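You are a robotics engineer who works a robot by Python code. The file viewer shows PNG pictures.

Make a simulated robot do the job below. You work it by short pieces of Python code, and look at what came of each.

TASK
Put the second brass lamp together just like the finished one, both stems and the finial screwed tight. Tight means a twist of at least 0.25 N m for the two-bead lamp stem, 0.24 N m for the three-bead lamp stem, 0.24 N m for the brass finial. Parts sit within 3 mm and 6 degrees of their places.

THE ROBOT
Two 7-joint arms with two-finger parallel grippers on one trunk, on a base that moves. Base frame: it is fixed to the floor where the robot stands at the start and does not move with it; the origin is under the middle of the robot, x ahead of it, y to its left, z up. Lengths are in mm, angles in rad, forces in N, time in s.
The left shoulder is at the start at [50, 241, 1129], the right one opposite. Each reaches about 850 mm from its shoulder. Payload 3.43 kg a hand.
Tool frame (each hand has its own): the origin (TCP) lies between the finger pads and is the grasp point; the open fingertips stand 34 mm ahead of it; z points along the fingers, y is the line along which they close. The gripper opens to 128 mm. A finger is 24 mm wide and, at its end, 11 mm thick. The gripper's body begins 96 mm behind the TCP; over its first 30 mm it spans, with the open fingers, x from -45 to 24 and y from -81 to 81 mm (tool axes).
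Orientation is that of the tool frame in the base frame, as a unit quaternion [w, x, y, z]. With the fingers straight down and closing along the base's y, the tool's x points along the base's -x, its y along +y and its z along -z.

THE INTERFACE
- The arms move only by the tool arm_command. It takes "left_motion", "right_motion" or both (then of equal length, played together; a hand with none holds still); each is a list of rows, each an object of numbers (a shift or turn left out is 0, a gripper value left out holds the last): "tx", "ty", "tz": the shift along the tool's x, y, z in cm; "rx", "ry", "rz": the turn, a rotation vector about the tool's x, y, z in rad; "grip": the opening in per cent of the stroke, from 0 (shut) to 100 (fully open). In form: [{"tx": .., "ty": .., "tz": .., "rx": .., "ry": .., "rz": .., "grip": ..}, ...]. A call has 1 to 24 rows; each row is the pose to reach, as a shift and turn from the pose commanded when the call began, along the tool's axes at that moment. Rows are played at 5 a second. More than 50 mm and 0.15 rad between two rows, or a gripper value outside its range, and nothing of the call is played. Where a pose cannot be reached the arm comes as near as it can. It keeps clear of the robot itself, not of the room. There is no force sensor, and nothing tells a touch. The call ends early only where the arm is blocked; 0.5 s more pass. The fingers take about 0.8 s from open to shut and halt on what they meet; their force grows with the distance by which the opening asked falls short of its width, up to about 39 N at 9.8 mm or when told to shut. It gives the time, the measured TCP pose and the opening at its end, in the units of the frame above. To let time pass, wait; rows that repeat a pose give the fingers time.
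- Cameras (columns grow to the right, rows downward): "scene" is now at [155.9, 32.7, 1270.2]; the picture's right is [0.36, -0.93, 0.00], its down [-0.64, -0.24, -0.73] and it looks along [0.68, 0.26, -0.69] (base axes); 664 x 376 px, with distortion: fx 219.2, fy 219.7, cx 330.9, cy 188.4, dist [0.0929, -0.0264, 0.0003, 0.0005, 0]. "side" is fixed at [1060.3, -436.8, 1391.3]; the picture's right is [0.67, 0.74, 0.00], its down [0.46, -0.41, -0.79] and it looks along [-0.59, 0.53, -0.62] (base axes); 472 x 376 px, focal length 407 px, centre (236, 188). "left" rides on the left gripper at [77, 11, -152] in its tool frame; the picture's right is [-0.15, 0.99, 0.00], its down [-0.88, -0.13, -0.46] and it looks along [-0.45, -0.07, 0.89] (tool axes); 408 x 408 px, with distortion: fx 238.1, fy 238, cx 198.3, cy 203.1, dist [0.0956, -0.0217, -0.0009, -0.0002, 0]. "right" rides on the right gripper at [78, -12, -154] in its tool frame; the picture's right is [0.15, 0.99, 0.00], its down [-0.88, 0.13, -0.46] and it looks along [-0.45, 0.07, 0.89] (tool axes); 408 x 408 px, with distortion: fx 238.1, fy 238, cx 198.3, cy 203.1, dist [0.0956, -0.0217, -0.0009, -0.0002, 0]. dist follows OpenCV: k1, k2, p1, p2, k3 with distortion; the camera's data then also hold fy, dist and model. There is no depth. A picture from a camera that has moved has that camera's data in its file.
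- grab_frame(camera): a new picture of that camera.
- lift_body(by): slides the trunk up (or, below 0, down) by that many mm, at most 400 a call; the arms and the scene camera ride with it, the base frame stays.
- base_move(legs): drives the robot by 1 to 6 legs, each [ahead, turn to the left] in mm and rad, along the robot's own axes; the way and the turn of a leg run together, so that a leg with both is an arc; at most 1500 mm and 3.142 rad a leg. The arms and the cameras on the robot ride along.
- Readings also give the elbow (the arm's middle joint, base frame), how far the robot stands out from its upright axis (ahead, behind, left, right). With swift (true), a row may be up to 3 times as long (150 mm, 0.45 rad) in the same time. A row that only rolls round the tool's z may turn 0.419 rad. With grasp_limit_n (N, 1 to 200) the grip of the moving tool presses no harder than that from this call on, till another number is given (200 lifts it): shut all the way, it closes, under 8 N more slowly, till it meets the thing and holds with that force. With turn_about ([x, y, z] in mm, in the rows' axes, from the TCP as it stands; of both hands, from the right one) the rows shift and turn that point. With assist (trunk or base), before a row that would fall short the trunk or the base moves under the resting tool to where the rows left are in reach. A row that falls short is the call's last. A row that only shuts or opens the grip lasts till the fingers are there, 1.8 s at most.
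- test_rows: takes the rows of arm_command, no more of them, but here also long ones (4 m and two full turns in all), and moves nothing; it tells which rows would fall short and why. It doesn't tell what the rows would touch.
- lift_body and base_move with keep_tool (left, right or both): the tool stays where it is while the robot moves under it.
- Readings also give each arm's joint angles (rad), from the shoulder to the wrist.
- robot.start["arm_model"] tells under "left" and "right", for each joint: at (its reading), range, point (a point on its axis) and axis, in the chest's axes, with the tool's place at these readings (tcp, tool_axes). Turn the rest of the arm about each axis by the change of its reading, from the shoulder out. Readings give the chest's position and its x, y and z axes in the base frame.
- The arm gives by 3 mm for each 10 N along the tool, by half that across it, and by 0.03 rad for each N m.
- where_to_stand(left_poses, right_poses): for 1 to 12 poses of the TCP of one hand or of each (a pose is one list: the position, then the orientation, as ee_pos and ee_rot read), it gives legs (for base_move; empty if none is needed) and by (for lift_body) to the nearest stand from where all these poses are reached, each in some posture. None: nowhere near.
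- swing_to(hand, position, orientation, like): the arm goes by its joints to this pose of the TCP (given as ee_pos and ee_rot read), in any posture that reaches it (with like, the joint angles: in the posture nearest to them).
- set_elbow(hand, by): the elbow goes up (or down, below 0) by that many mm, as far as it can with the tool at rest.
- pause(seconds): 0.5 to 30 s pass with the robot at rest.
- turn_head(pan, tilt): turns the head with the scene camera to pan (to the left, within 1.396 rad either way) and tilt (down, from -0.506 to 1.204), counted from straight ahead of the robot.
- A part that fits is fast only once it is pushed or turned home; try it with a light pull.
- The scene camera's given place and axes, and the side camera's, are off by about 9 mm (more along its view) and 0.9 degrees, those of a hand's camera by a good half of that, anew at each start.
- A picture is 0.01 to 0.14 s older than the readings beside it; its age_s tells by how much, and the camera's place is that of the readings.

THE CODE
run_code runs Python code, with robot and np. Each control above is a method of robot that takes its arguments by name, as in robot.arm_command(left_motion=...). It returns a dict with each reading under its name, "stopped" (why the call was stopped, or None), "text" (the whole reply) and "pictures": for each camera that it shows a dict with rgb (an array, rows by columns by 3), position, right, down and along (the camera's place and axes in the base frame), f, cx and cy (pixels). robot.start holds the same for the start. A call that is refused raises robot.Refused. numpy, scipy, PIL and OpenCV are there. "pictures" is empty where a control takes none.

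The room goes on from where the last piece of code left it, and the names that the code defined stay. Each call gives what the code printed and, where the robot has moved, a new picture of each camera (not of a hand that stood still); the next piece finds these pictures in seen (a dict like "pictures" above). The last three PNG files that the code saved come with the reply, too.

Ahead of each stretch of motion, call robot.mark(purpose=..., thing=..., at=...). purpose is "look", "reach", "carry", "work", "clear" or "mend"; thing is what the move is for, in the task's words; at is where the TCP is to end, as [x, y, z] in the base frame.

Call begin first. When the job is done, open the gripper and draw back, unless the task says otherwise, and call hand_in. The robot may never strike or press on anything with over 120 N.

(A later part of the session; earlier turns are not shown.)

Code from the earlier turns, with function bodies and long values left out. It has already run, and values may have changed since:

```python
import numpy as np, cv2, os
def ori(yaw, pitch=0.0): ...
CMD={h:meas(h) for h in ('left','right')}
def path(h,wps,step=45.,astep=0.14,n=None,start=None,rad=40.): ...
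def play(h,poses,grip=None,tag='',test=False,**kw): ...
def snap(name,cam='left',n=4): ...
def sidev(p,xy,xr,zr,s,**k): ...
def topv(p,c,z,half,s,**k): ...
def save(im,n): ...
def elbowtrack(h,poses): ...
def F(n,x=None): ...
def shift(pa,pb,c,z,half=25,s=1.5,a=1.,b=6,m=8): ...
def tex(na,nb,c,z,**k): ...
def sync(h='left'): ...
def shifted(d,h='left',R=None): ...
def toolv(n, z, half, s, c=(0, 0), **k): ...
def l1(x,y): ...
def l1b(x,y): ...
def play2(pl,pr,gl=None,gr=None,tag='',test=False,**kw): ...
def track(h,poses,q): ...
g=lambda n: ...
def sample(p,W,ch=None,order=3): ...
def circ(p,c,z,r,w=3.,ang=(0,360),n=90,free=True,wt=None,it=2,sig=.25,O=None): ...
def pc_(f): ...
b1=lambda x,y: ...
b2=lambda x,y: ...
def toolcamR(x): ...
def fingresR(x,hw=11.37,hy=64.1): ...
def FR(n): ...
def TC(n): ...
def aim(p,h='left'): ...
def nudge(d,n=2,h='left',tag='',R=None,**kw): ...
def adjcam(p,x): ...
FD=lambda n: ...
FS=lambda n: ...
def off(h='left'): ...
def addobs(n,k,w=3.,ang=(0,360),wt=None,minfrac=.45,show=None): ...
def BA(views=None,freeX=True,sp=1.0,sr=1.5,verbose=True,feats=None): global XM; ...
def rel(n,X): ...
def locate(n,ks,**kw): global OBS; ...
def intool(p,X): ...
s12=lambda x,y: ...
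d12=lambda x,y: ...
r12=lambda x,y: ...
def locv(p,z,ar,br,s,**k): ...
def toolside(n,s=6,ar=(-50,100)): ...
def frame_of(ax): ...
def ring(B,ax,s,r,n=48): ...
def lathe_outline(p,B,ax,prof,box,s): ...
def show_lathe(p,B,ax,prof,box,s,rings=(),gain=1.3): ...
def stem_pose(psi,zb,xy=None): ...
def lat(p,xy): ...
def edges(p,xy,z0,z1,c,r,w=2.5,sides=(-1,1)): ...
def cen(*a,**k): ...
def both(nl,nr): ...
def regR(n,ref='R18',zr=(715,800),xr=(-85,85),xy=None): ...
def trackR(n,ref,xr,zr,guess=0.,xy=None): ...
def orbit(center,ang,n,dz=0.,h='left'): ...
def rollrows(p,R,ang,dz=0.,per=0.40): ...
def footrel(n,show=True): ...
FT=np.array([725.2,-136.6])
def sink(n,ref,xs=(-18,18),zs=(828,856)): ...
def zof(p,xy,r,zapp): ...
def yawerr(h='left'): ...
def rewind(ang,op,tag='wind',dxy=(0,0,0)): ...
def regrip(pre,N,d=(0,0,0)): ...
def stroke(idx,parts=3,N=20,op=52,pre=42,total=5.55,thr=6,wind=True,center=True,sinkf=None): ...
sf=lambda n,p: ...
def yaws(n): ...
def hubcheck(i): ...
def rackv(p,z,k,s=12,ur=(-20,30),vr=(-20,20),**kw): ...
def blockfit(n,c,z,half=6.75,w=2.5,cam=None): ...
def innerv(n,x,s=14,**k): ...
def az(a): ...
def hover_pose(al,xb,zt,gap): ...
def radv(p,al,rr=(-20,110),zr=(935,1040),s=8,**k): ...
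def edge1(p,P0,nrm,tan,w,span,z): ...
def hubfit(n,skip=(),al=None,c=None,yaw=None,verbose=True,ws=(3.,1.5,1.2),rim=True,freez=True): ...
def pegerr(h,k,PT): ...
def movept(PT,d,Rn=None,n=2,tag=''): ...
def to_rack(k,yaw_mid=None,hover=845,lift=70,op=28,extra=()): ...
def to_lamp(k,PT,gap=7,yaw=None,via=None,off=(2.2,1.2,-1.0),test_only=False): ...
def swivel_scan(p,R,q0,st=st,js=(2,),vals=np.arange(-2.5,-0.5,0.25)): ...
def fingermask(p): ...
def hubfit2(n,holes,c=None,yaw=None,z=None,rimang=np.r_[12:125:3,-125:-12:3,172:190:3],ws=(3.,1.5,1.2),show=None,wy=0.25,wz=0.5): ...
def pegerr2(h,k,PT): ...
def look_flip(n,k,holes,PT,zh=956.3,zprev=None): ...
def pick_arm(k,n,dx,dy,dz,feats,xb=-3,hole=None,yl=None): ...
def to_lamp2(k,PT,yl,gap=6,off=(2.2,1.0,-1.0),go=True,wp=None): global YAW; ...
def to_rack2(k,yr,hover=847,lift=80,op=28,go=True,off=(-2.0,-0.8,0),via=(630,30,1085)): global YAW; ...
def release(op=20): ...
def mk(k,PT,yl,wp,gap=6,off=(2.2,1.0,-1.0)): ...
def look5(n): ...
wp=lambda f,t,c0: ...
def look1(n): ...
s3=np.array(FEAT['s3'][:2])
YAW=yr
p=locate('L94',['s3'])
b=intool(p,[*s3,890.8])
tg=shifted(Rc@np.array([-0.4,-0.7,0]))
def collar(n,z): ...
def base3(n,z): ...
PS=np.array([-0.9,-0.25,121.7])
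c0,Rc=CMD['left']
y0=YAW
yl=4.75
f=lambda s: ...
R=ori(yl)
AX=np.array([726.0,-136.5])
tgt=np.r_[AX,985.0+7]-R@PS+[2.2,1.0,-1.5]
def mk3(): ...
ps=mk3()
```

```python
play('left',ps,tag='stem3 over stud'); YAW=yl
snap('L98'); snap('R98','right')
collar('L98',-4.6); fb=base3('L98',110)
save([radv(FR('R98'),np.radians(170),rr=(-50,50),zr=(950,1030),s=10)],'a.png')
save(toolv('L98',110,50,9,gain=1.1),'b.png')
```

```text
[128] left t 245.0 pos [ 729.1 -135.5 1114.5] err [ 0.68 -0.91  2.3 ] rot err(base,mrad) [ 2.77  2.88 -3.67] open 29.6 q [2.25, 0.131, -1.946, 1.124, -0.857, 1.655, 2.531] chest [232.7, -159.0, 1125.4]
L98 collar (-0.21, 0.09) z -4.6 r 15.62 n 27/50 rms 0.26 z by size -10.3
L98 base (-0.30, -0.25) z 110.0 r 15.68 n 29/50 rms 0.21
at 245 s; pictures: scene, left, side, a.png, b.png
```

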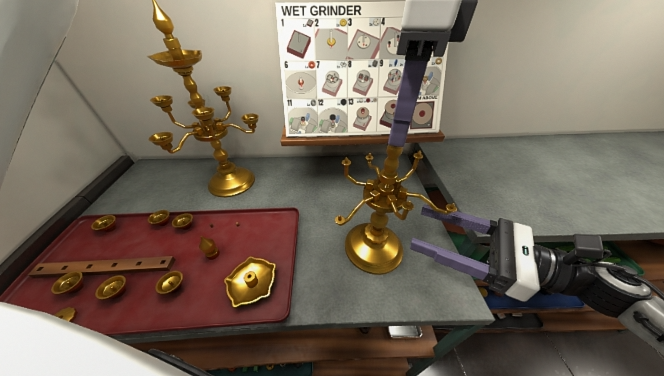

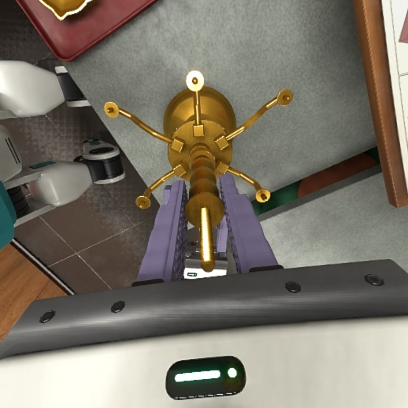

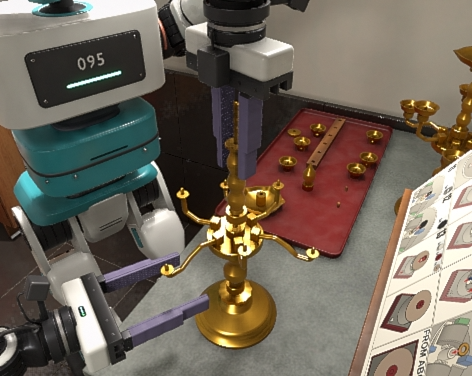

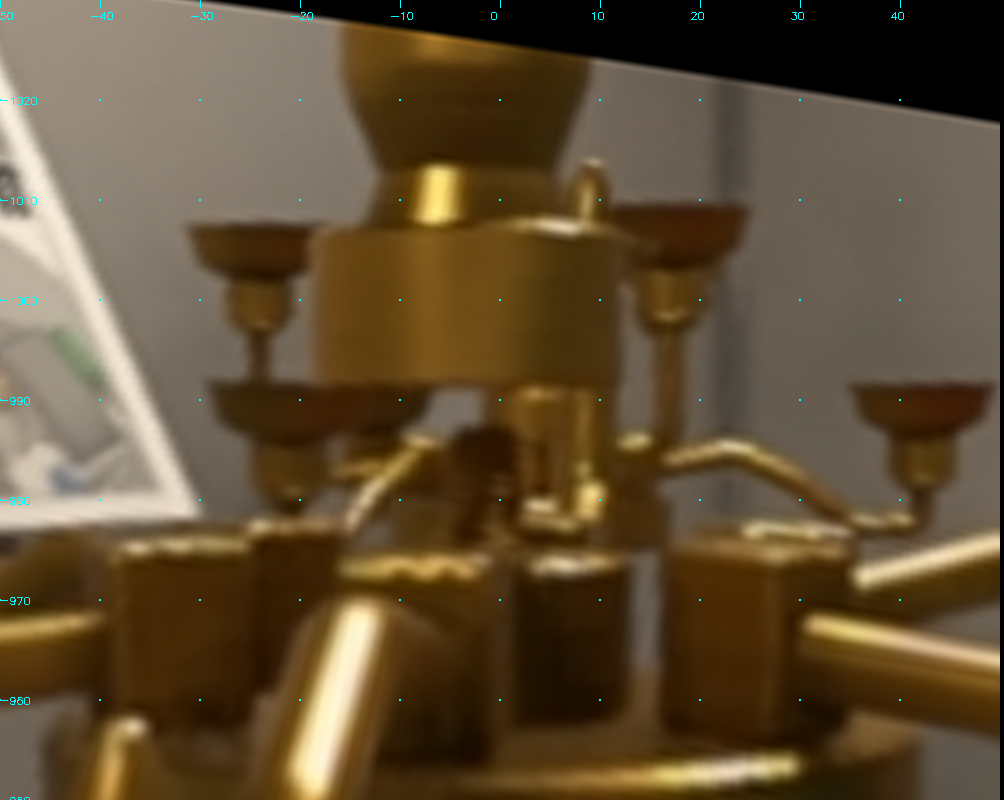

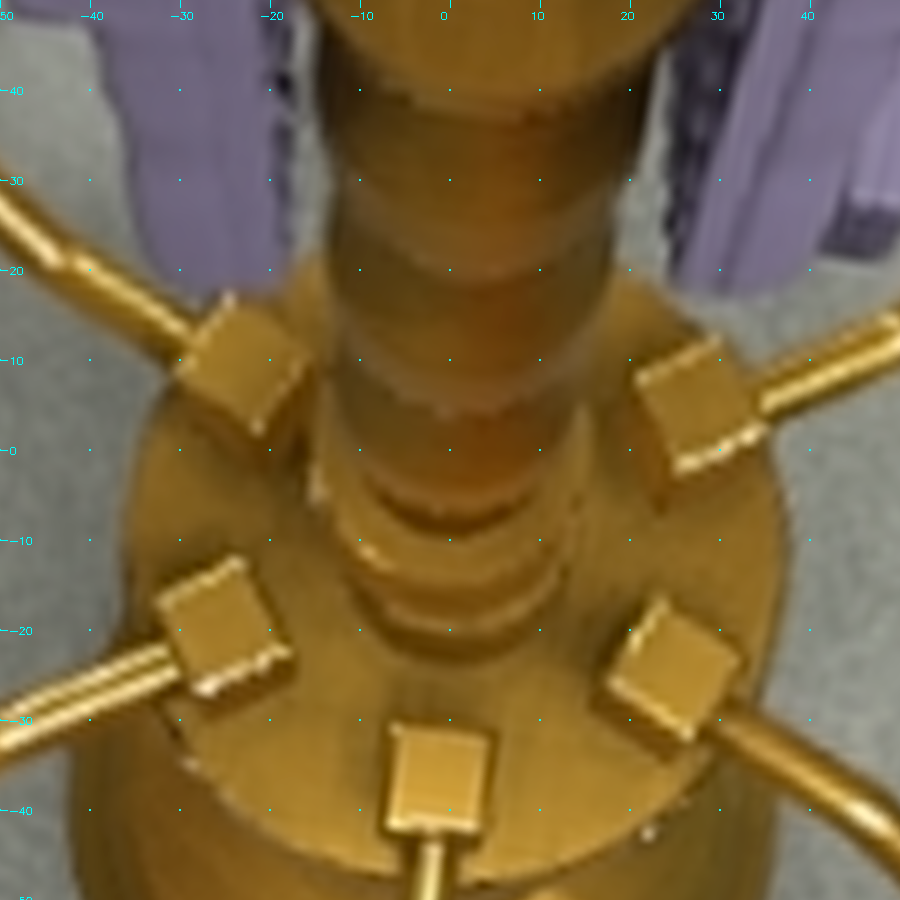

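```python
PS=np.array([0.0,-0.2,121.7])
def stem_err(n):
    p=F('L%d'%n); X=p['tcp']+p['Rt']@PS
    q=FR('R%d'%n)
    h=hubfit2('L%d'%n,(),c=X[:2],z=956.3,wz=30,rimang=np.r_[-140:141:3],show='c.png')
    ca=np.degrees(np.arctan2(p['Rt'][1,0],p['Rt'][0,0]))
    fb=circ(p,h['c'],956.3,14.6,1.5,ang=[(ca-40,ca+40)],free=False)
    e=X[:2]-h['c']; print('base z %.1f; stem-hub: az170 %.2f az80 %.2f'%(X[2],e@az(np.radians(170))[:2],e@az(np.radians(80))[:2]),' boss foot',pc_(fb))
    return h,e
h,e=stem_err(98)
q=FR('R98')
print('base',cen(q,FT,994,1004,3.2,15.5,2.5),'boss',cen(q,FT,962,968,1.5,14.5,2.5))
save([sidev(FR(n),FT,(-20,20),(965,1000),14,gain=1.5) for n in ('R93','R98','R62')],'a.png')
```

```text
L98 hub [ 726.9 -137.6] yaw -32.20 z 956.3 half 4.57 R 43.53 n 57/64 rms 0.23
base z 992.8; stem-hub: az170 -1.17 az80 2.63  boss foot (726.58, -136.82) z 956.3 r 14.60 n 19/19 rms 0.16
base (3.77, 15.99) boss (1.53, 15.07)
at 245 s; pictures: c.png, a.png
```

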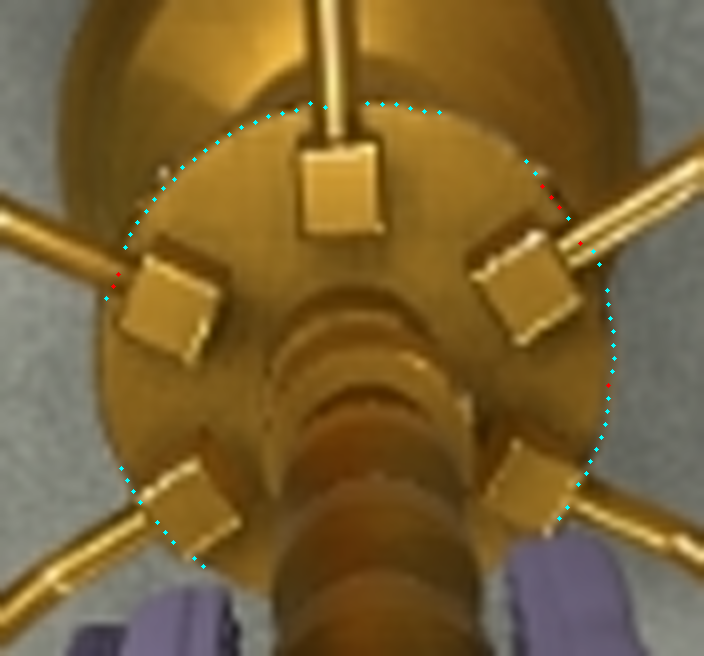

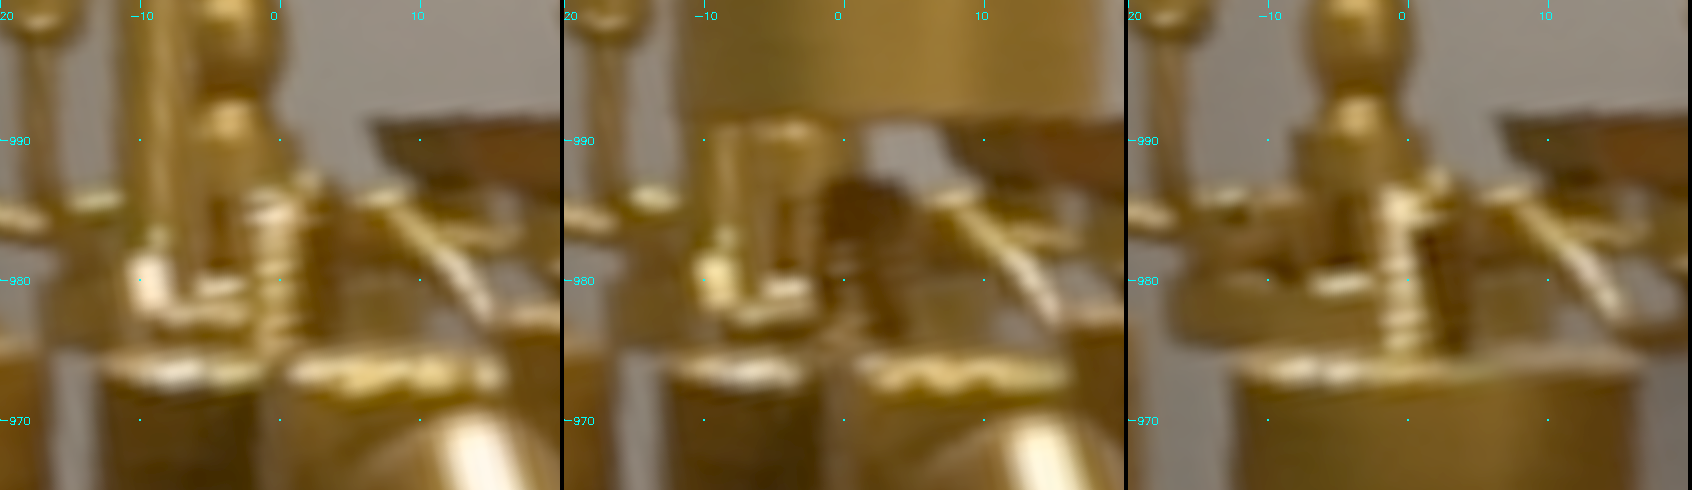

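```python
for n in ('L88','L91','L92'):
    p=F(n); hh=hubfit2(n,(),c=[727,-136.5],z=956.3,wz=0.3,rimang=np.r_[-140:141:3])
    fb=circ(p,hh['c'],hh['z']+16,14.8,1.5); fs=circ(p,hh['c'],hh['z']+28.5,3.4,1.3,ang=[(-60,120)]); print('  boss',pc_(fb),' stud',pc_(fs),' stud-hub',fs['c']-hh['c'], 'stud-boss',fs['c']-fb['c'])
def stem_err(n,zb):
    """zb: base height seen by the right camera"""
    p=F('L%d'%n); X=p['tcp']+p['Rt']@PS; zh=X[2]-(zb-958.5)
    h=hubfit2('L%d'%n,(),c=X[:2],z=zh,wz=30,rimang=np.r_[-140:141:3]); h=hubfit2('L%d'%n,(),c=h['c'],z=zh,wz=30,rimang=np.r_[-140:141:3],ws=(1.5,1.2))
    e=X[:2]-h['c']; print('stem-hub: az170 %.2f az80 %.2f'%(e@az(np.radians(170))[:2],e@az(np.radians(80))[:2]))
    return h,e
h,e=stem_err(98,991.5)
save(topv(F('L92'),[726.5,-137.1],985,20,15),'a.png')
```

```text
L88 hub [ 727.95 -136.73] yaw -32.20 z 958.4 half 4.57 R 42.98 n 63/83 rms 0.24
  boss (727.70, -137.14) z 974.4 r 14.44 n 77/90 rms 0.20  stud (729.33, -135.79) z 986.9 r 1.97 n 36/45 rms 0.26  stud-hub [1.38 0.94] stud-boss [1.63 1.35]
L91 hub [ 727.05 -136.29] yaw -32.20 z 956.3 half 4.57 R 42.97 n 64/80 rms 0.20
  boss (726.79, -136.72) z 972.3 r 14.46 n 76/90 rms 0.18  stud (727.72, -136.21) z 984.8 r 2.96 n 39/45 rms 0.18  stud-hub [0.67 0.09] stud-boss [0.93 0.52]
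L92 hub [ 726.49 -137.11] yaw -32.20 z 956.4 half 4.57 R 42.97 n 62/83 rms 0.17
  boss (726.37, -137.42) z 972.4 r 14.55 n 74/90 rms 0.21  stud (725.83, -137.83) z 984.9 r 3.62 n 45/45 rms 0.17  stud-hub [-0.66 -0.72] stud-boss [-0.54 -0.42]
L98 hub [ 726.71 -136.85] yaw -32.20 z 959.8 half 4.57 R 43.28 n 65/73 rms 0.31
L98 hub [ 726.72 -136.84] yaw -32.20 z 959.8 half 4.57 R 43.27 n 64/74 rms 0.31
stem-hub: az170 -1.48 az80 1.91
at 245 s; pictures: a.png
```

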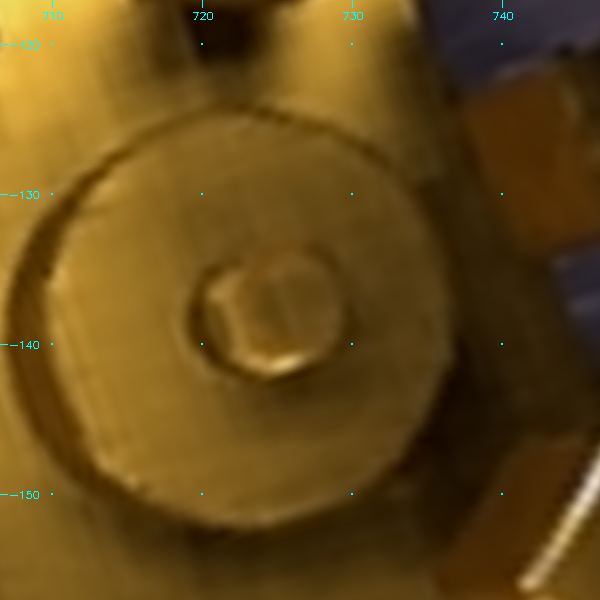

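```python
e170,e80=az(np.radians(170)),az(np.radians(80))
nudge(1.5*e170-2.0*e80+[0,0,-2.8],n=2,tag='align')
def look3(n):
    snap('L%d'%n); snap('R%d'%n,'right'); q=FR('R%d'%n)
    save(sidev(q,FT,(-25,25),(965,1020),14,gain=1.5),'a.png')
    return q
q=look3(99); print('base',cen(q,FT,991,1001,1.5,15.5,2.5))
h,e=stem_err(99,988.7)
```

```text
[129] left t 245.9 pos [ 724.9 -137.7 1111. ] err [-1.69 -1.4   1.6 ] rot err(base,mrad) [ 1.39  1.44 -3.67] open 29.6 q [2.251, 0.136, -1.946, 1.154, -0.859, 1.639, 2.546] chest [232.8, -159.1, 1125.4]
base (0.53, 15.26)
L99 hub [ 725.88 -137.96] yaw -32.20 z 959.1 half 4.57 R 43.38 n 64/73 rms 0.28
L99 hub [ 725.86 -137.96] yaw -32.20 z 959.1 half 4.57 R 43.36 n 64/72 rms 0.29
stem-hub: az170 1.38 az80 0.30
at 246 s; pictures: scene, left, side, a.png
```

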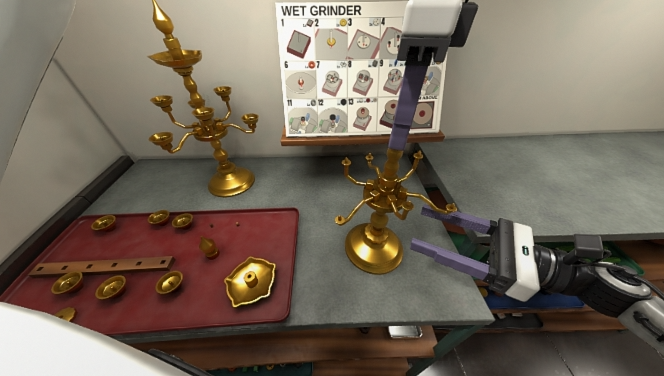

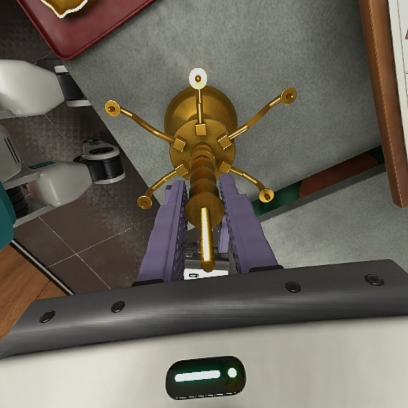

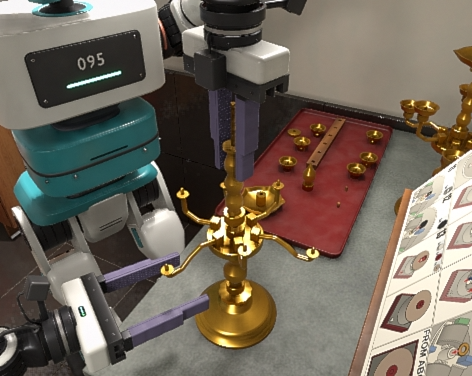

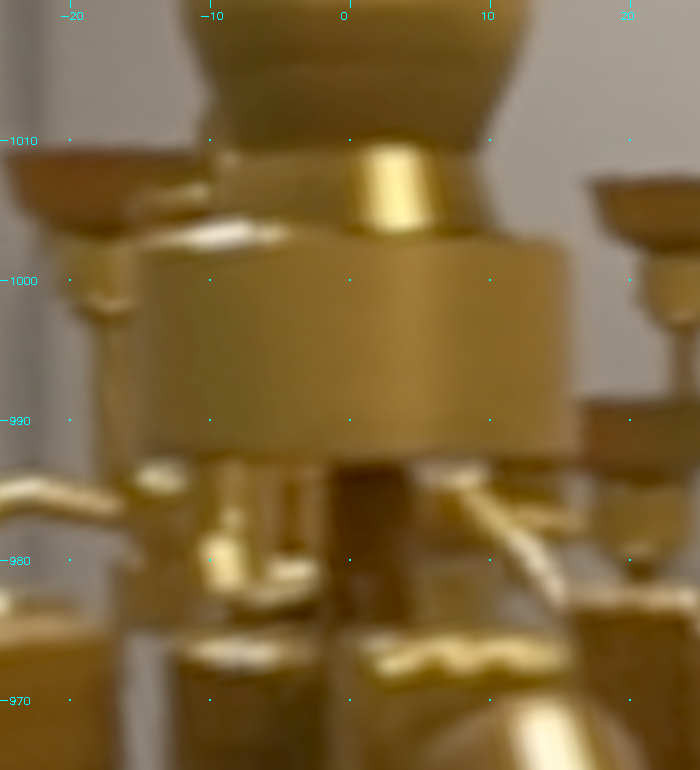

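```python
nudge(-0.55*e170-0.4*e80+[0,0,0.0],n=1,tag='align')
q=look3(100); print('base',cen(q,FT,990,1000,1.5,15.5,2.5))
h,e=stem_err(100,987.3)
```

```text
[130] left t 246.6 pos [ 725.3 -137.9 1109.4] err [-1.76 -1.11  0.  ] rot err(base,mrad) [ 4.16  4.32 -3.67] open 29.6 q [2.248, 0.133, -1.946, 1.143, -0.857, 1.642, 2.545] chest [232.7, -159.1, 1125.4]
base (1.05, 15.35)
L100 hub [ 725.26 -137.18] yaw -32.20 z 958.9 half 4.57 R 43.26 n 69/81 rms 0.28
L100 hub [ 725.26 -137.18] yaw -32.20 z 958.9 half 4.57 R 43.26 n 69/81 rms 0.28
stem-hub: az170 0.56 az80 -0.44
at 247 s; pictures: scene, side, a.png
```

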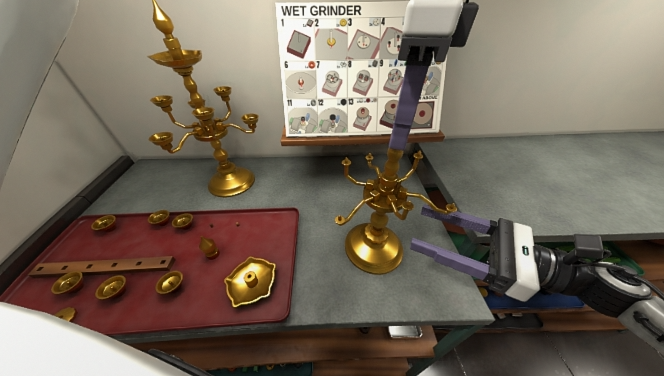

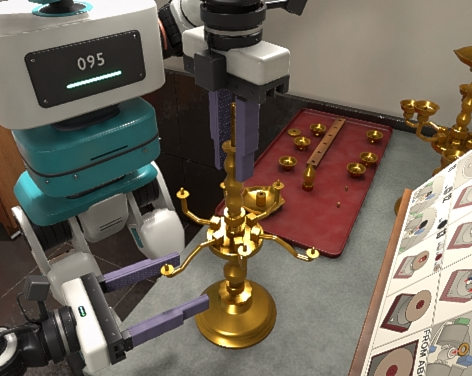

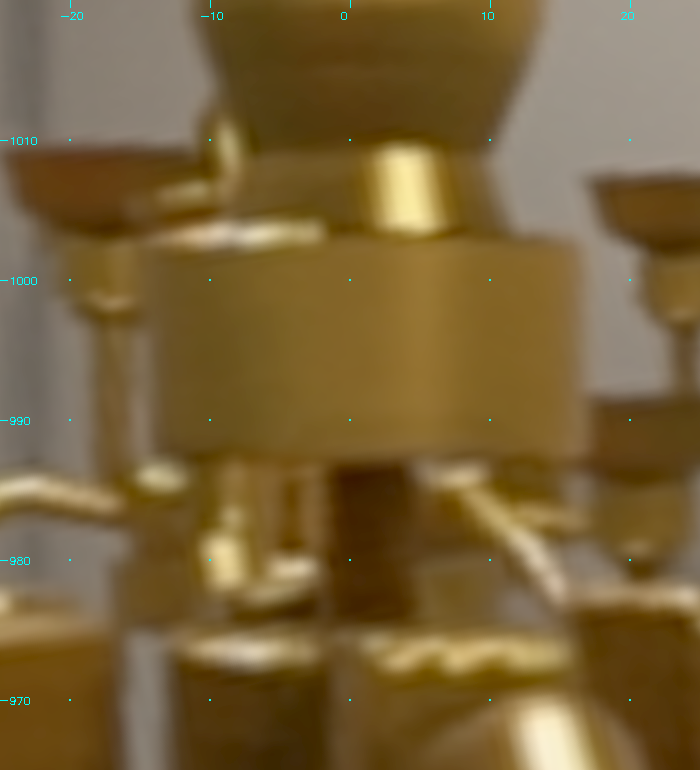

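```python
c0,Rc=CMD['left']
play('left',[(c0+[0,0,-2.5],Rc),(c0+[0,0,-6],Rc)],tag='enter')
q=look3(101); print('base',cen(q,FT,985,995,1.5,15.5,2.5)); collar('L101',-4.6)
save([toolv('L100',-4.6,25,10,c=(10,0)),toolv('L101',-4.6,25,10,c=(10,0))],'b.png')
```

```text
[131] left t 247.6 pos [ 725.8 -138.7 1104.1] err [-1.26 -1.91  0.7 ] rot err(base,mrad) [ 1.39  1.44 -3.67] open 29.6 q [2.243, 0.138, -1.948, 1.164, -0.862, 1.625, 2.553] chest [232.8, -159.1, 1125.4]
base (0.96, 15.82)
L101 collar (-0.70, 1.14) z -4.6 r 15.88 n 26/50 rms 0.33 z by size -12.7
at 248 s; pictures: scene, left, side, a.png, b.png
```

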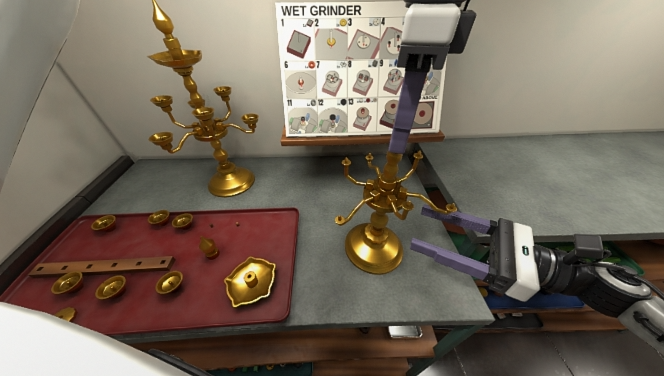

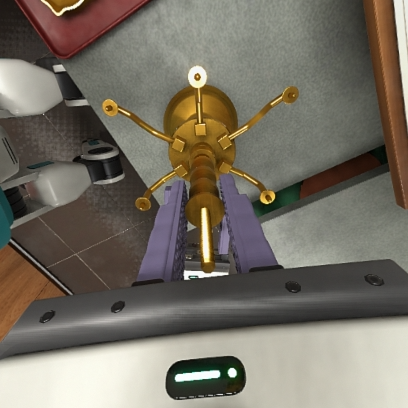

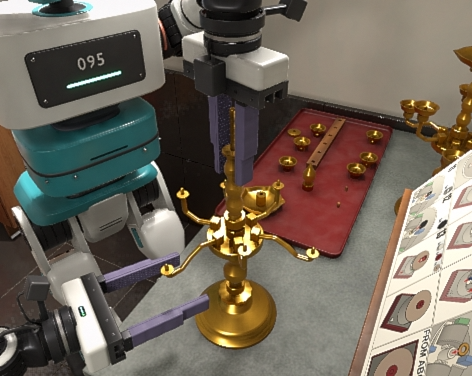

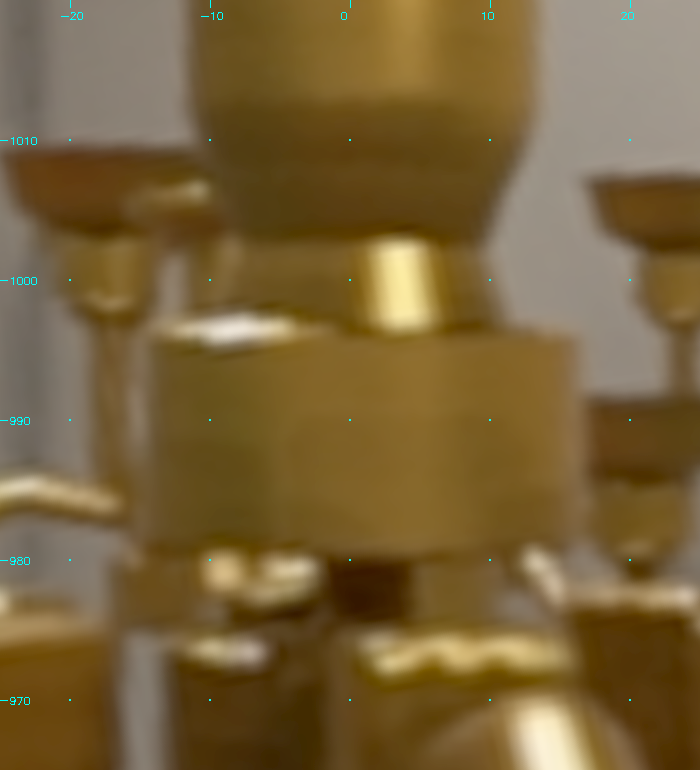

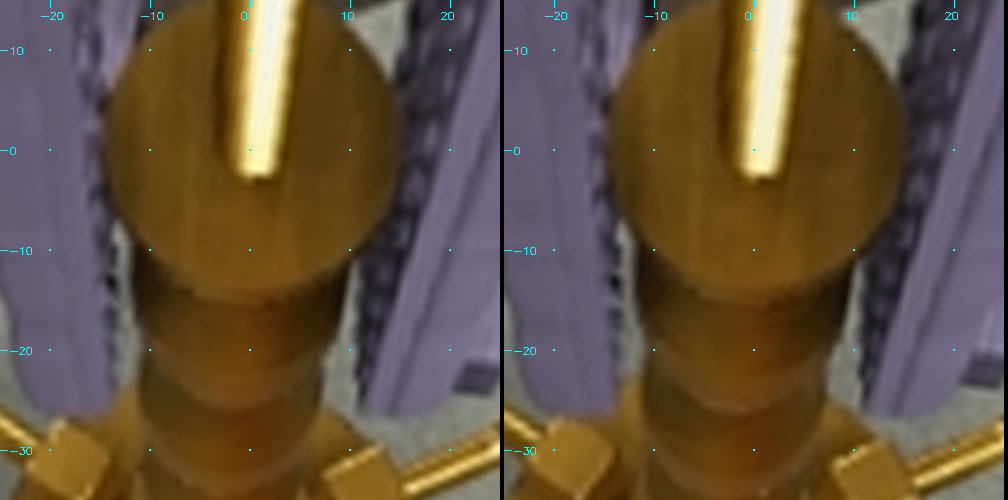

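```python
def prof(n,zs,xr=(-7,10),xy=None):
    q=FR(n); xy=FT if xy is None else xy; e=lat(q,xy); ts=np.linspace(*xr,18)
    W=np.zeros((len(zs),len(ts),3)); W[...,:2]=np.array(xy[:2])+ts[None,:,None]*e; W[...,2]=np.array(zs)[:,None]
    V,_=sample(q,W); return V.mean(1).sum(1)
def sink3(n,ref='R101',zr=(990,1016)):
    zs=np.arange(*zr,0.1); a=np.gradient(prof(ref,zs)); ds=np.arange(-2,9,0.05)
    sc=[np.corrcoef(a,np.gradient(prof(n,zs-d)))[0,1] for d in ds]; k=int(np.argmax(sc)); print(n,'sunk %.2f (corr %.2f)'%(ds[k],sc[k])); return ds[k]
robot.mark(purpose='work',thing='three-bead lamp stem',at=[*FT,1096])
c0,Rc=CMD['left']
ps=[(c0+[0,0,-2.3],Rc)]+rollrows(c0+[0,0,-2.3],Rc,-2.7,dz=-0.55)
play('left',ps,tag='stroke'); YAW-=2.7
snap('R102','right'); snap('L102'); sink3('R102'); print(yawerr())
save([sidev(FR(n),FT,(-25,25),(965,1020),10,gain=1.5) for n in ('R101','R102')],'a.png')
```

```text
[132] left t 249.8 pos [ 725.6 -135.5 1102.2] err [-1.46  1.29  1.65] rot err(base,mrad) [ 3.42 -2.08  0.47] open 29.6 q [2.035, 0.187, -1.588, 1.175, -1.171, 1.806, -0.026] chest [233.8, -158.3, 1122.7]
R102 sunk 2.15 (corr 0.94)
0.4656773273263486
at 250 s; pictures: scene, left, side, a.png
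```

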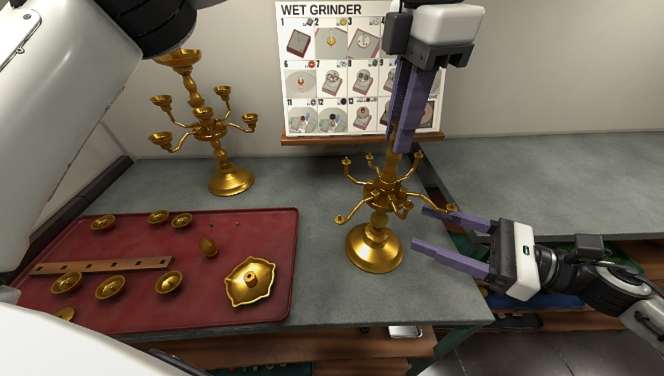

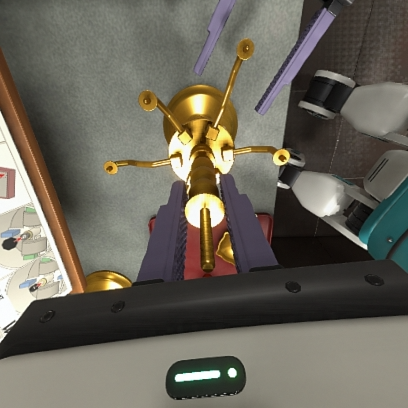

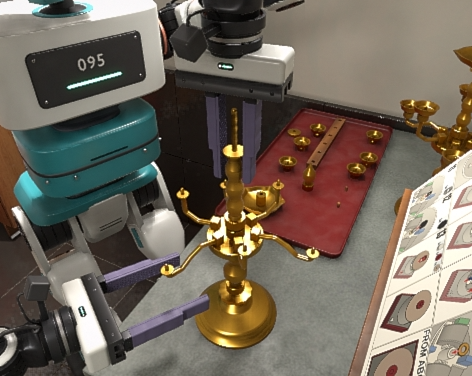

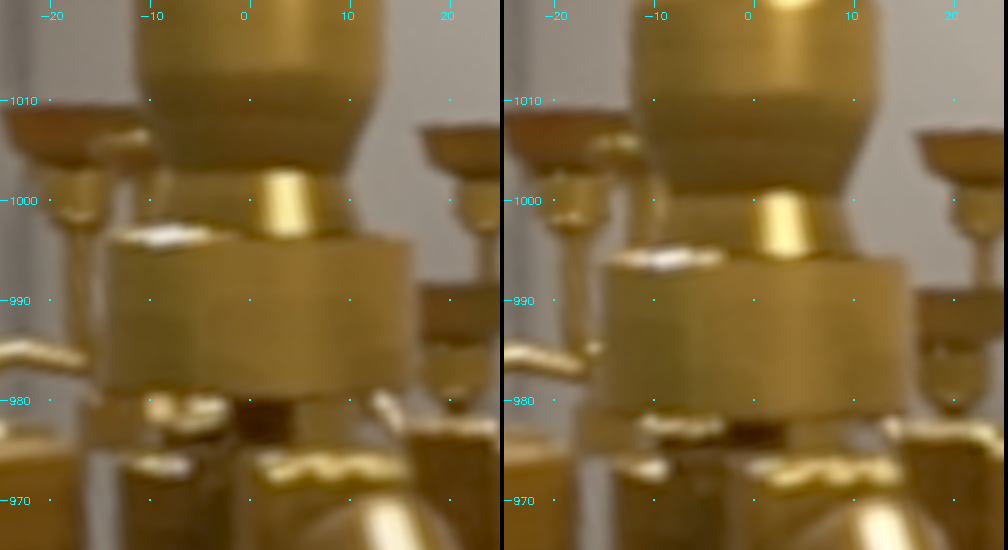

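```python
for n in ('L100','L101','L102'):
    footrel(n); p=F(n)
    hh=hubfit2(n,(),c=p['tcp'][:2],z=958,wz=30,rimang=np.r_[-140:141:3]); print('   hub-tcp',hh['c']-p['tcp'][:2],'tool',intool(p,[*hh['c'],958]))
for n in ('R93','R101','R102'):
    q=FR(n); print(n,q['position'],'hub',cen(q,FT,940,950,1.5,43.5,3),'foot neck',cen(q,FT,805,812,1.5,19,3),'stem2',cen(q,FT,855,865,1.5,19,3))
```

```text
L100 rim (725.34, -136.63) z 765.0 r 74.44 n 37/42 rms 0.22 rel [0.04 1.27] tool [1.26 0.08 0.  ]
L100 hub [ 725.27 -137.4 ] yaw -32.20 z 958.0 half 4.57 R 43.38 n 72/81 rms 0.28
   hub-tcp [-0.03  0.5 ] tool [ -0.01   0.55 151.4 ]
L101 rim (726.27, -136.97) z 765.0 r 74.44 n 38/42 rms 0.18 rel [0.47 1.73] tool [1.71 0.53 0.  ]
L101 hub [ 726.29 -138.  ] yaw -32.20 z 958.0 half 4.57 R 43.48 n 62/72 rms 0.26
   hub-tcp [0.49 0.7 ] tool [  0.53   0.83 146.1 ]
L102 rim (725.63, -136.24) z 765.0 r 74.44 n 24/42 rms 0.28 rel [ 0.03 -0.74] tool [ 0.67  0.31 -0.  ]
L102 hub [ 725.87 -135.07] yaw -32.20 z 958.0 half 4.57 R 42.85 n 66/84 rms 0.23
   hub-tcp [0.27 0.43] tool [ -0.08  -0.18 144.2 ]
R93 [ 672.   -385.4   990.23] hub (1.56, 43.5) foot neck (3.56, 19.24) stem2 (1.82, 17.5)
R101 [ 672.18 -385.36  989.93] hub (1.43, 43.49) foot neck (3.45, 19.01) stem2 (1.71, 17.27)
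R102 [ 671.18 -385.12  989.36] hub (0.19, 43.6) foot neck (2.22, 19.41) stem2 (0.99, 17.37)
at 250 s; pictures: none, as the robot has not moved
```

```python
c0,Rc=CMD['left']
play('left',rollrows(c0,Rc,-2.8,dz=-0.55),tag='stroke'); YAW-=2.8
snap('R103','right'); snap('L103'); sink3('R103'); print(yawerr()); footrel('L103')
save([sidev(FR(n),FT,(-25,25),(965,1020),10,gain=1.5) for n in ('R102','R103')],'a.png')
save([toolv('L101',-4.6,25,10,c=(10,0)),toolv('L103',-4.6,25,10,c=(10,0))],'b.png')
```

```text
[133] left t 251.7 pos [ 725.8 -137.3 1102.4] err [-1.26 -0.51  2.4 ] rot err(base,mrad) [ 0.73  1.86 -6.18] open 29.6 q [1.99, 0.185, -1.52, 1.176, -1.23, 1.841, -2.815] chest [233.8, -158.4, 1124.8]
R103 sunk 2.70 (corr 0.95)
-6.182741117434739
L103 rim (725.88, -137.14) z 765.0 r 74.44 n 40/42 rms 0.26 rel [0.08 0.16] tool [ 0.05  0.17 -0.  ]
at 252 s; pictures: scene, left, side, a.png, b.png
```

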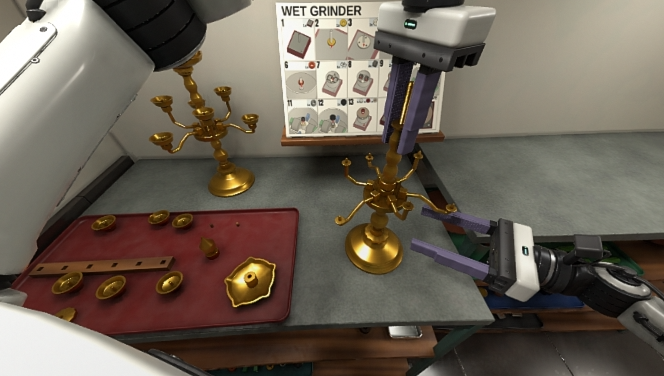

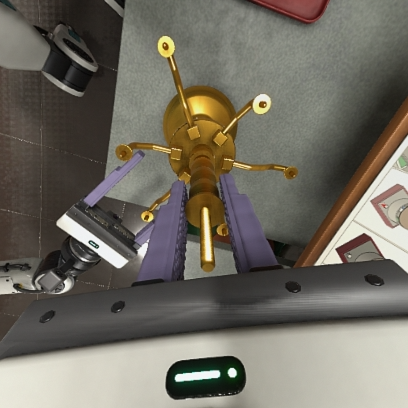

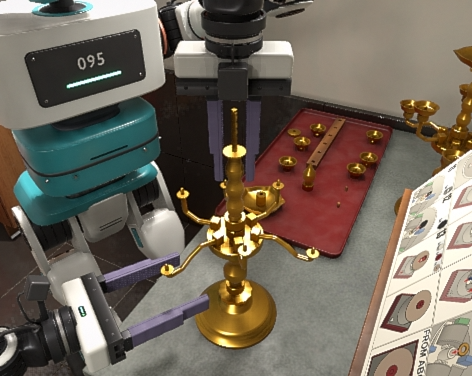

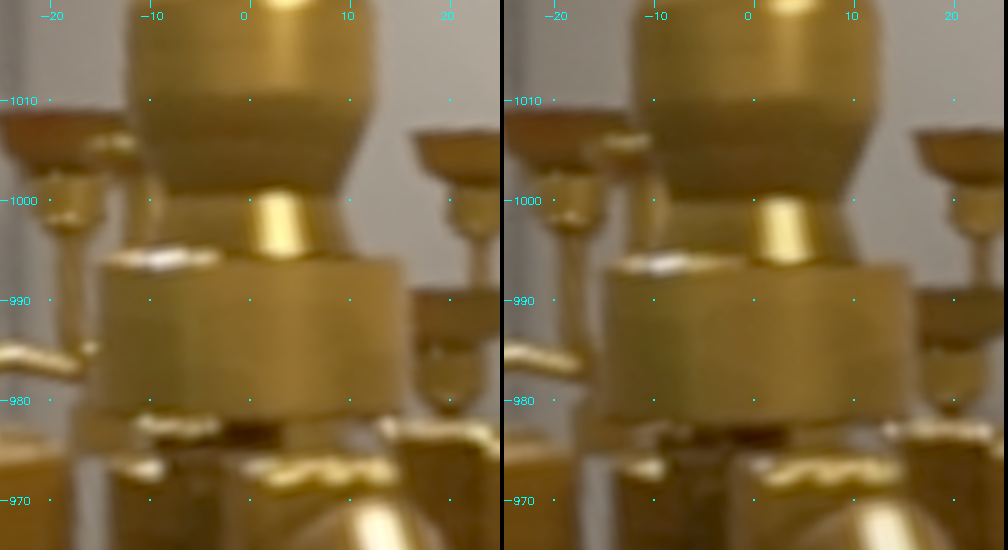

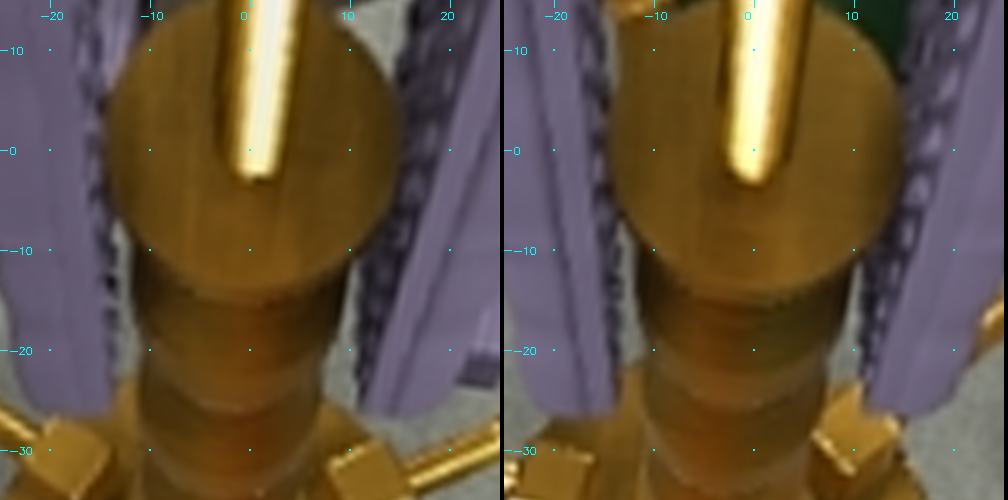

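```python
def stroke3(idx,parts=(5.6,),N=20,op=41,pre=33,wind=5.6,thr=5,ref='R101',zr=(990,1016)):
    global YAW
    if wind:
        a=CMD['left']; ps=[a,a]+rollrows(a[0],a[1],wind)
        play('left',ps,grip=[op]*(len(ps)-1)+[op-3],tag='wind'); YAW+=wind
        snap('L%d'%idx,n=2); d=footrel('L%d'%idx)
        regrip(pre,N,[*(np.clip(0.4*d,-.8,.8)*(np.linalg.norm(d)>1.0)),0])
    for k,an in enumerate(parts):
        play('left',rollrows(*CMD['left'],-an,dz=-1.25*an/6.283),tag='stroke'); YAW-=an
        n='R%d%s'%(idx,'abcdefg'[k]); snap(n,'right'); snap('L'+n[1:]); sink3(n,ref,zr); print('yaw err',yawerr())
        if yawerr()>thr: break
    save([sidev(FR(n),FT,(-50,50),(950,1020),8,gain=1.4)],'a.png')
stroke3(104)
```

```text
[134] left t 256.1 pos [ 724.2 -138.6 1101.4] err [-2.86 -1.81  1.4 ] rot err(base,mrad) [-1.31 -1.51 -3.16] open 37.9 q [2.417, 0.042, -2.276, 1.18, -0.555, 1.478, 2.503] chest [234.0, -159.9, 1123.7]
L104 rim (725.99, -137.21) z 765.0 r 74.44 n 36/42 rms 0.18 rel [1.79 1.39] tool [1.13 1.97 0.  ]
[135] left t 257.3 pos [ 725.3 -136.9 1102.3] err [-2.48 -0.66  2.3 ] rot err(base,mrad) [-3.94 -4.52 -3.16] open 29.8 q [2.417, 0.044, -2.276, 1.178, -0.557, 1.478, 2.501] chest [234.3, -160.1, 1123.7]
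[136] left t 260.7 pos [ 726.6 -136.9 1100.9] err [-1.18 -0.66  2.01] rot err(base,mrad) [-2.59 -1.13 -6.18] open 29.8 q [1.969, 0.187, -1.485, 1.178, -1.258, 1.857, -2.81] chest [234.3, -160.1, 1124.0]
R104a sunk 3.05 (corr 0.98)
yaw err -6.182739054875551
at 261 s; pictures: scene, side, a.png
```

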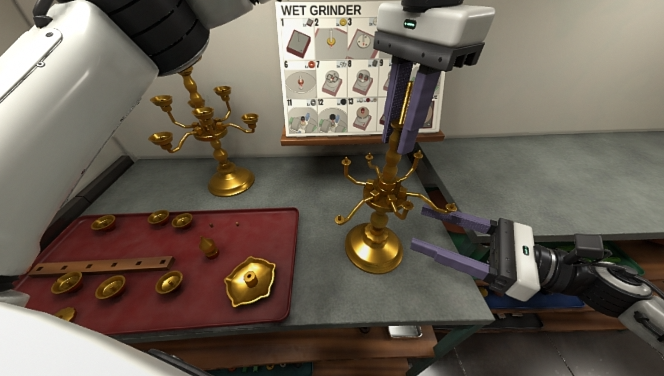

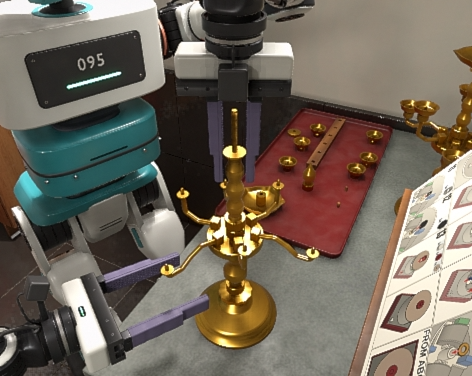

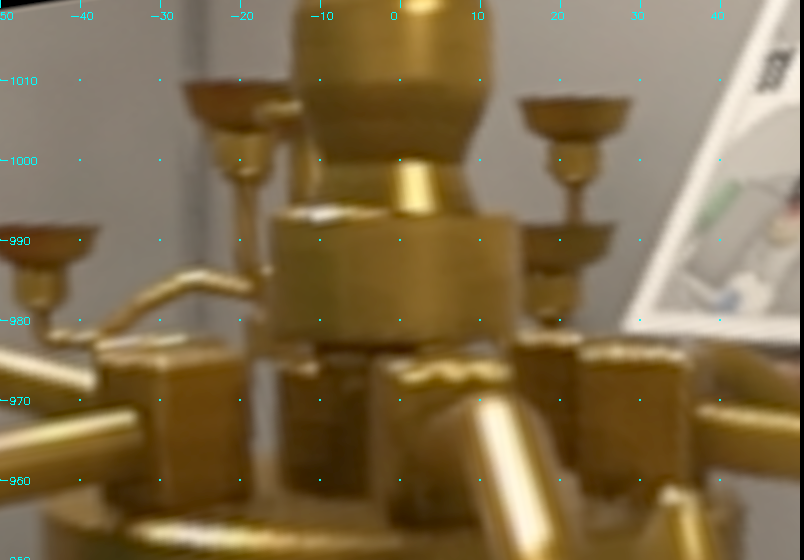

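```python
def shiftz(n,ref,zr,xr,rng=(-2,9)):
    zs=np.arange(*zr,0.1); a=np.gradient(prof(ref,zs,xr)); ds=np.arange(*rng,0.05)
    sc=[np.corrcoef(a,np.gradient(prof(n,zs-d,xr)))[0,1] for d in ds]; k=int(np.argmax(sc)); return ds[k],sc[k]
def sink3(n,ref='R101',zr=(990,1016)):
    a,ca=shiftz(n,ref,zr,(-7,10)); b,cb=shiftz(n,ref,(928,980),(-32,-20),(-2,2)); c,cc=shiftz(n,ref,(970,980),(25,35),(-2,2))
    print(n,'stem %.2f (%.2f) hub %.2f (%.2f) %.2f (%.2f) -> sunk %.2f'%(a,ca,b,cb,c,cc,a-(b+c)/2)); return a-(b+c)/2
for n in ('R102','R103','R104a'): sink3(n)
```

```text
R102 stem 2.15 (0.94) hub 0.45 (0.99) 0.50 (1.00) -> sunk 1.68
R103 stem 2.70 (0.95) hub 0.50 (0.99) 0.45 (1.00) -> sunk 2.23
R104a stem 3.05 (0.98) hub -0.25 (0.96) -0.25 (0.99) -> sunk 3.30
at 261 s; pictures: none, as the robot has not moved
```

```python
stroke3(105)
if yawerr()<3: stroke3(106,parts=(3.6,2.0))
```

```text
[137] left t 265.2 pos [ 727.2 -136.7 1100.1] err [-0.58 -0.46  1.21] rot err(base,mrad) [-5.45 -3.21 -3.16] open 37.7 q [2.402, 0.058, -2.25, 1.183, -0.585, 1.482, 2.515] chest [234.0, -159.9, 1123.5]
L105 rim (727.26, -137.42) z 765.0 r 74.44 n 37/42 rms 0.18 rel [ 0.06 -0.72] tool [-0.72 -0.04  0.  ]
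[138] left t 266.7 pos [ 727.  -136.8 1100.1] err [-0.78 -0.56  1.21] rot err(base,mrad) [-5.45 -3.21 -3.16] open 29.8 q [2.403, 0.058, -2.25, 1.185, -0.585, 1.482, 2.517] chest [234.0, -159.9, 1123.5]
[139] left t 270.1 pos [ 725.8 -136.7 1099.5] err [-1.98 -0.46  1.73] rot err(base,mrad) [-3.72  1.46 -3.59] open 29.8 q [1.962, 0.19, -1.482, 1.185, -1.262, 1.857, -2.805] chest [233.2, -159.1, 1124.9]
R105a stem 4.30 (0.95) hub -0.15 (0.96) -0.25 (0.99) -> sunk 4.50
yaw err -3.586121863926605
[140] left t 274.4 pos [ 724.2 -136.2 1097.8] err [-3.58  0.04  0.03] rot err(base,mrad) [-1.31 -1.51 -0.34] open 37.7 q [2.396, 0.063, -2.238, 1.19, -0.599, 1.484, 2.531] chest [233.1, -159.2, 1124.0]
L106 rim (725.68, -135.99) z 765.0 r 74.44 n 38/42 rms 0.17 rel [1.48 0.21] tool [0.  1.5 0. ]
[141] left t 276.0 pos [ 726.1 -135.3 1098.6] err [-2.27  0.85  0.83] rot err(base,mrad) [-1.31 -1.51 -0.34] open 29.6 q [2.393, 0.061, -2.238, 1.185, -0.6, 1.487, 2.527] chest [233.1, -159.2, 1124.0]
[142] left t 278.4 pos [ 724.7 -136.  1097.8] err [-3.67  0.15  0.74] rot err(base,mrad) [-0.45 -2.79 -2.99] open 29.6 q [2.084, 0.187, -1.682, 1.183, -1.101, 1.747, -0.848] chest [233.8, -159.7, 1122.2]
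R106a stem 5.10 (0.92) hub -0.05 (0.97) -0.15 (0.98) -> sunk 5.20
yaw err -2.9924483655644147
[143] left t 279.9 pos [ 724.7 -135.8 1097.4] err [-3.67  0.35  0.74] rot err(base,mrad) [-2.59 -1.13 -1.73] open 29.6 q [1.955, 0.19, -1.47, 1.187, -1.272, 1.862, -2.8] chest [233.8, -159.3, 1122.6]
R106b stem 5.45 (0.93) hub -0.05 (0.96) -0.20 (0.99) -> sunk 5.58
yaw err -1.7260441854087696
at 280 s; pictures: scene, side, a.png
```

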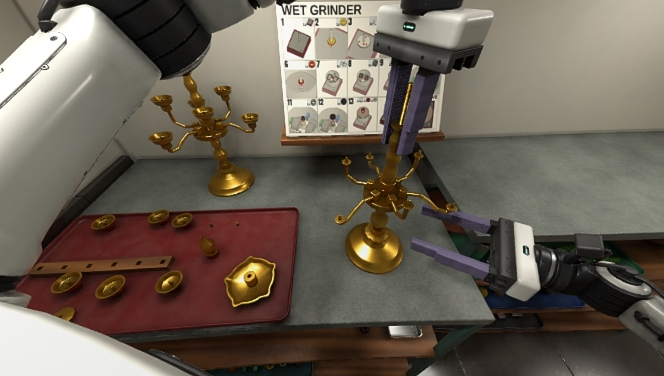

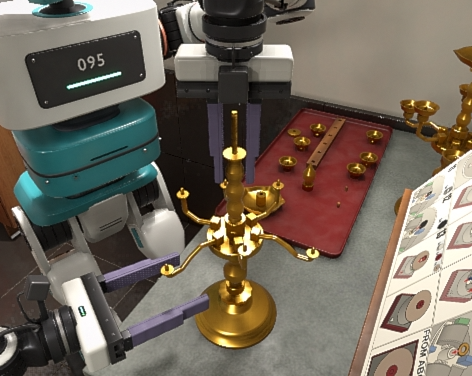

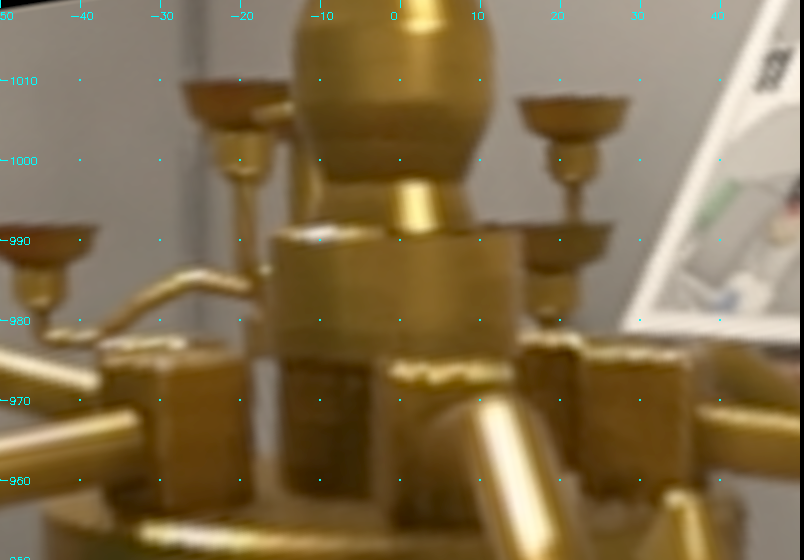

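```python
stroke3(107,parts=(2.8,0.9,0.9),thr=3.5)
```

```text
[144] left t 284.0 pos [ 726.4 -135.3 1097.9] err [-1.97  0.85  1.24] rot err(base,mrad) [-1.31 -1.51 -0.34] open 37.9 q [2.381, 0.072, -2.218, 1.189, -0.621, 1.491, 2.536] chest [232.6, -159.9, 1123.3]
L107 rim (726.39, -136.51) z 765.0 r 74.44 n 36/42 rms 0.21 rel [-0.01 -1.21] tool [-1.2  -0.18  0.  ]
[145] left t 285.6 pos [ 725.2 -137.6 1097.7] err [-3.17 -0.96  1.04] rot err(base,mrad) [-1.31 -1.51 -3.16] open 29.3 q [2.379, 0.066, -2.217, 1.182, -0.62, 1.494, 2.536] chest [232.3, -160.0, 1123.2]
[146] left t 287.6 pos [ 725.6 -135.5 1097.8] err [-2.77  1.14  1.7 ] rot err(base,mrad) [ 4.09 -4.82 -2.28] open 29.3 q [2.138, 0.18, -1.778, 1.189, -1.023, 1.696, -0.075] chest [233.4, -158.9, 1122.4]
R107a stem 5.85 (0.85) hub 0.00 (0.96) -0.15 (0.96) -> sunk 5.93
yaw err -2.282175320453804
[147] left t 288.7 pos [ 723.8 -136.5 1096.5] err [-4.57  0.14  0.58] rot err(base,mrad) [0.   0.   3.25] open 29.8 q [2.061, 0.188, -1.648, 1.187, -1.127, 1.763, -0.93] chest [233.5, -159.1, 1122.4]
R107b stem 5.95 (0.87) hub 0.05 (0.96) -0.10 (0.98) -> sunk 5.98
yaw err 3.253691329012677
[148] left t 289.8 pos [ 725.8 -137.  1097.5] err [-2.57 -0.36  1.76] rot err(base,mrad) [-0.5   3.97  2.68] open 29.9 q [2.007, 0.19, -1.557, 1.182, -1.199, 1.815, -1.815] chest [233.4, -159.0, 1122.0]
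R107c stem 6.00 (0.86) hub 0.10 (0.96) -0.05 (0.97) -> sunk 5.98
yaw err 2.6792187121836366
at 290 s; pictures: scene, left, side, a.png
```

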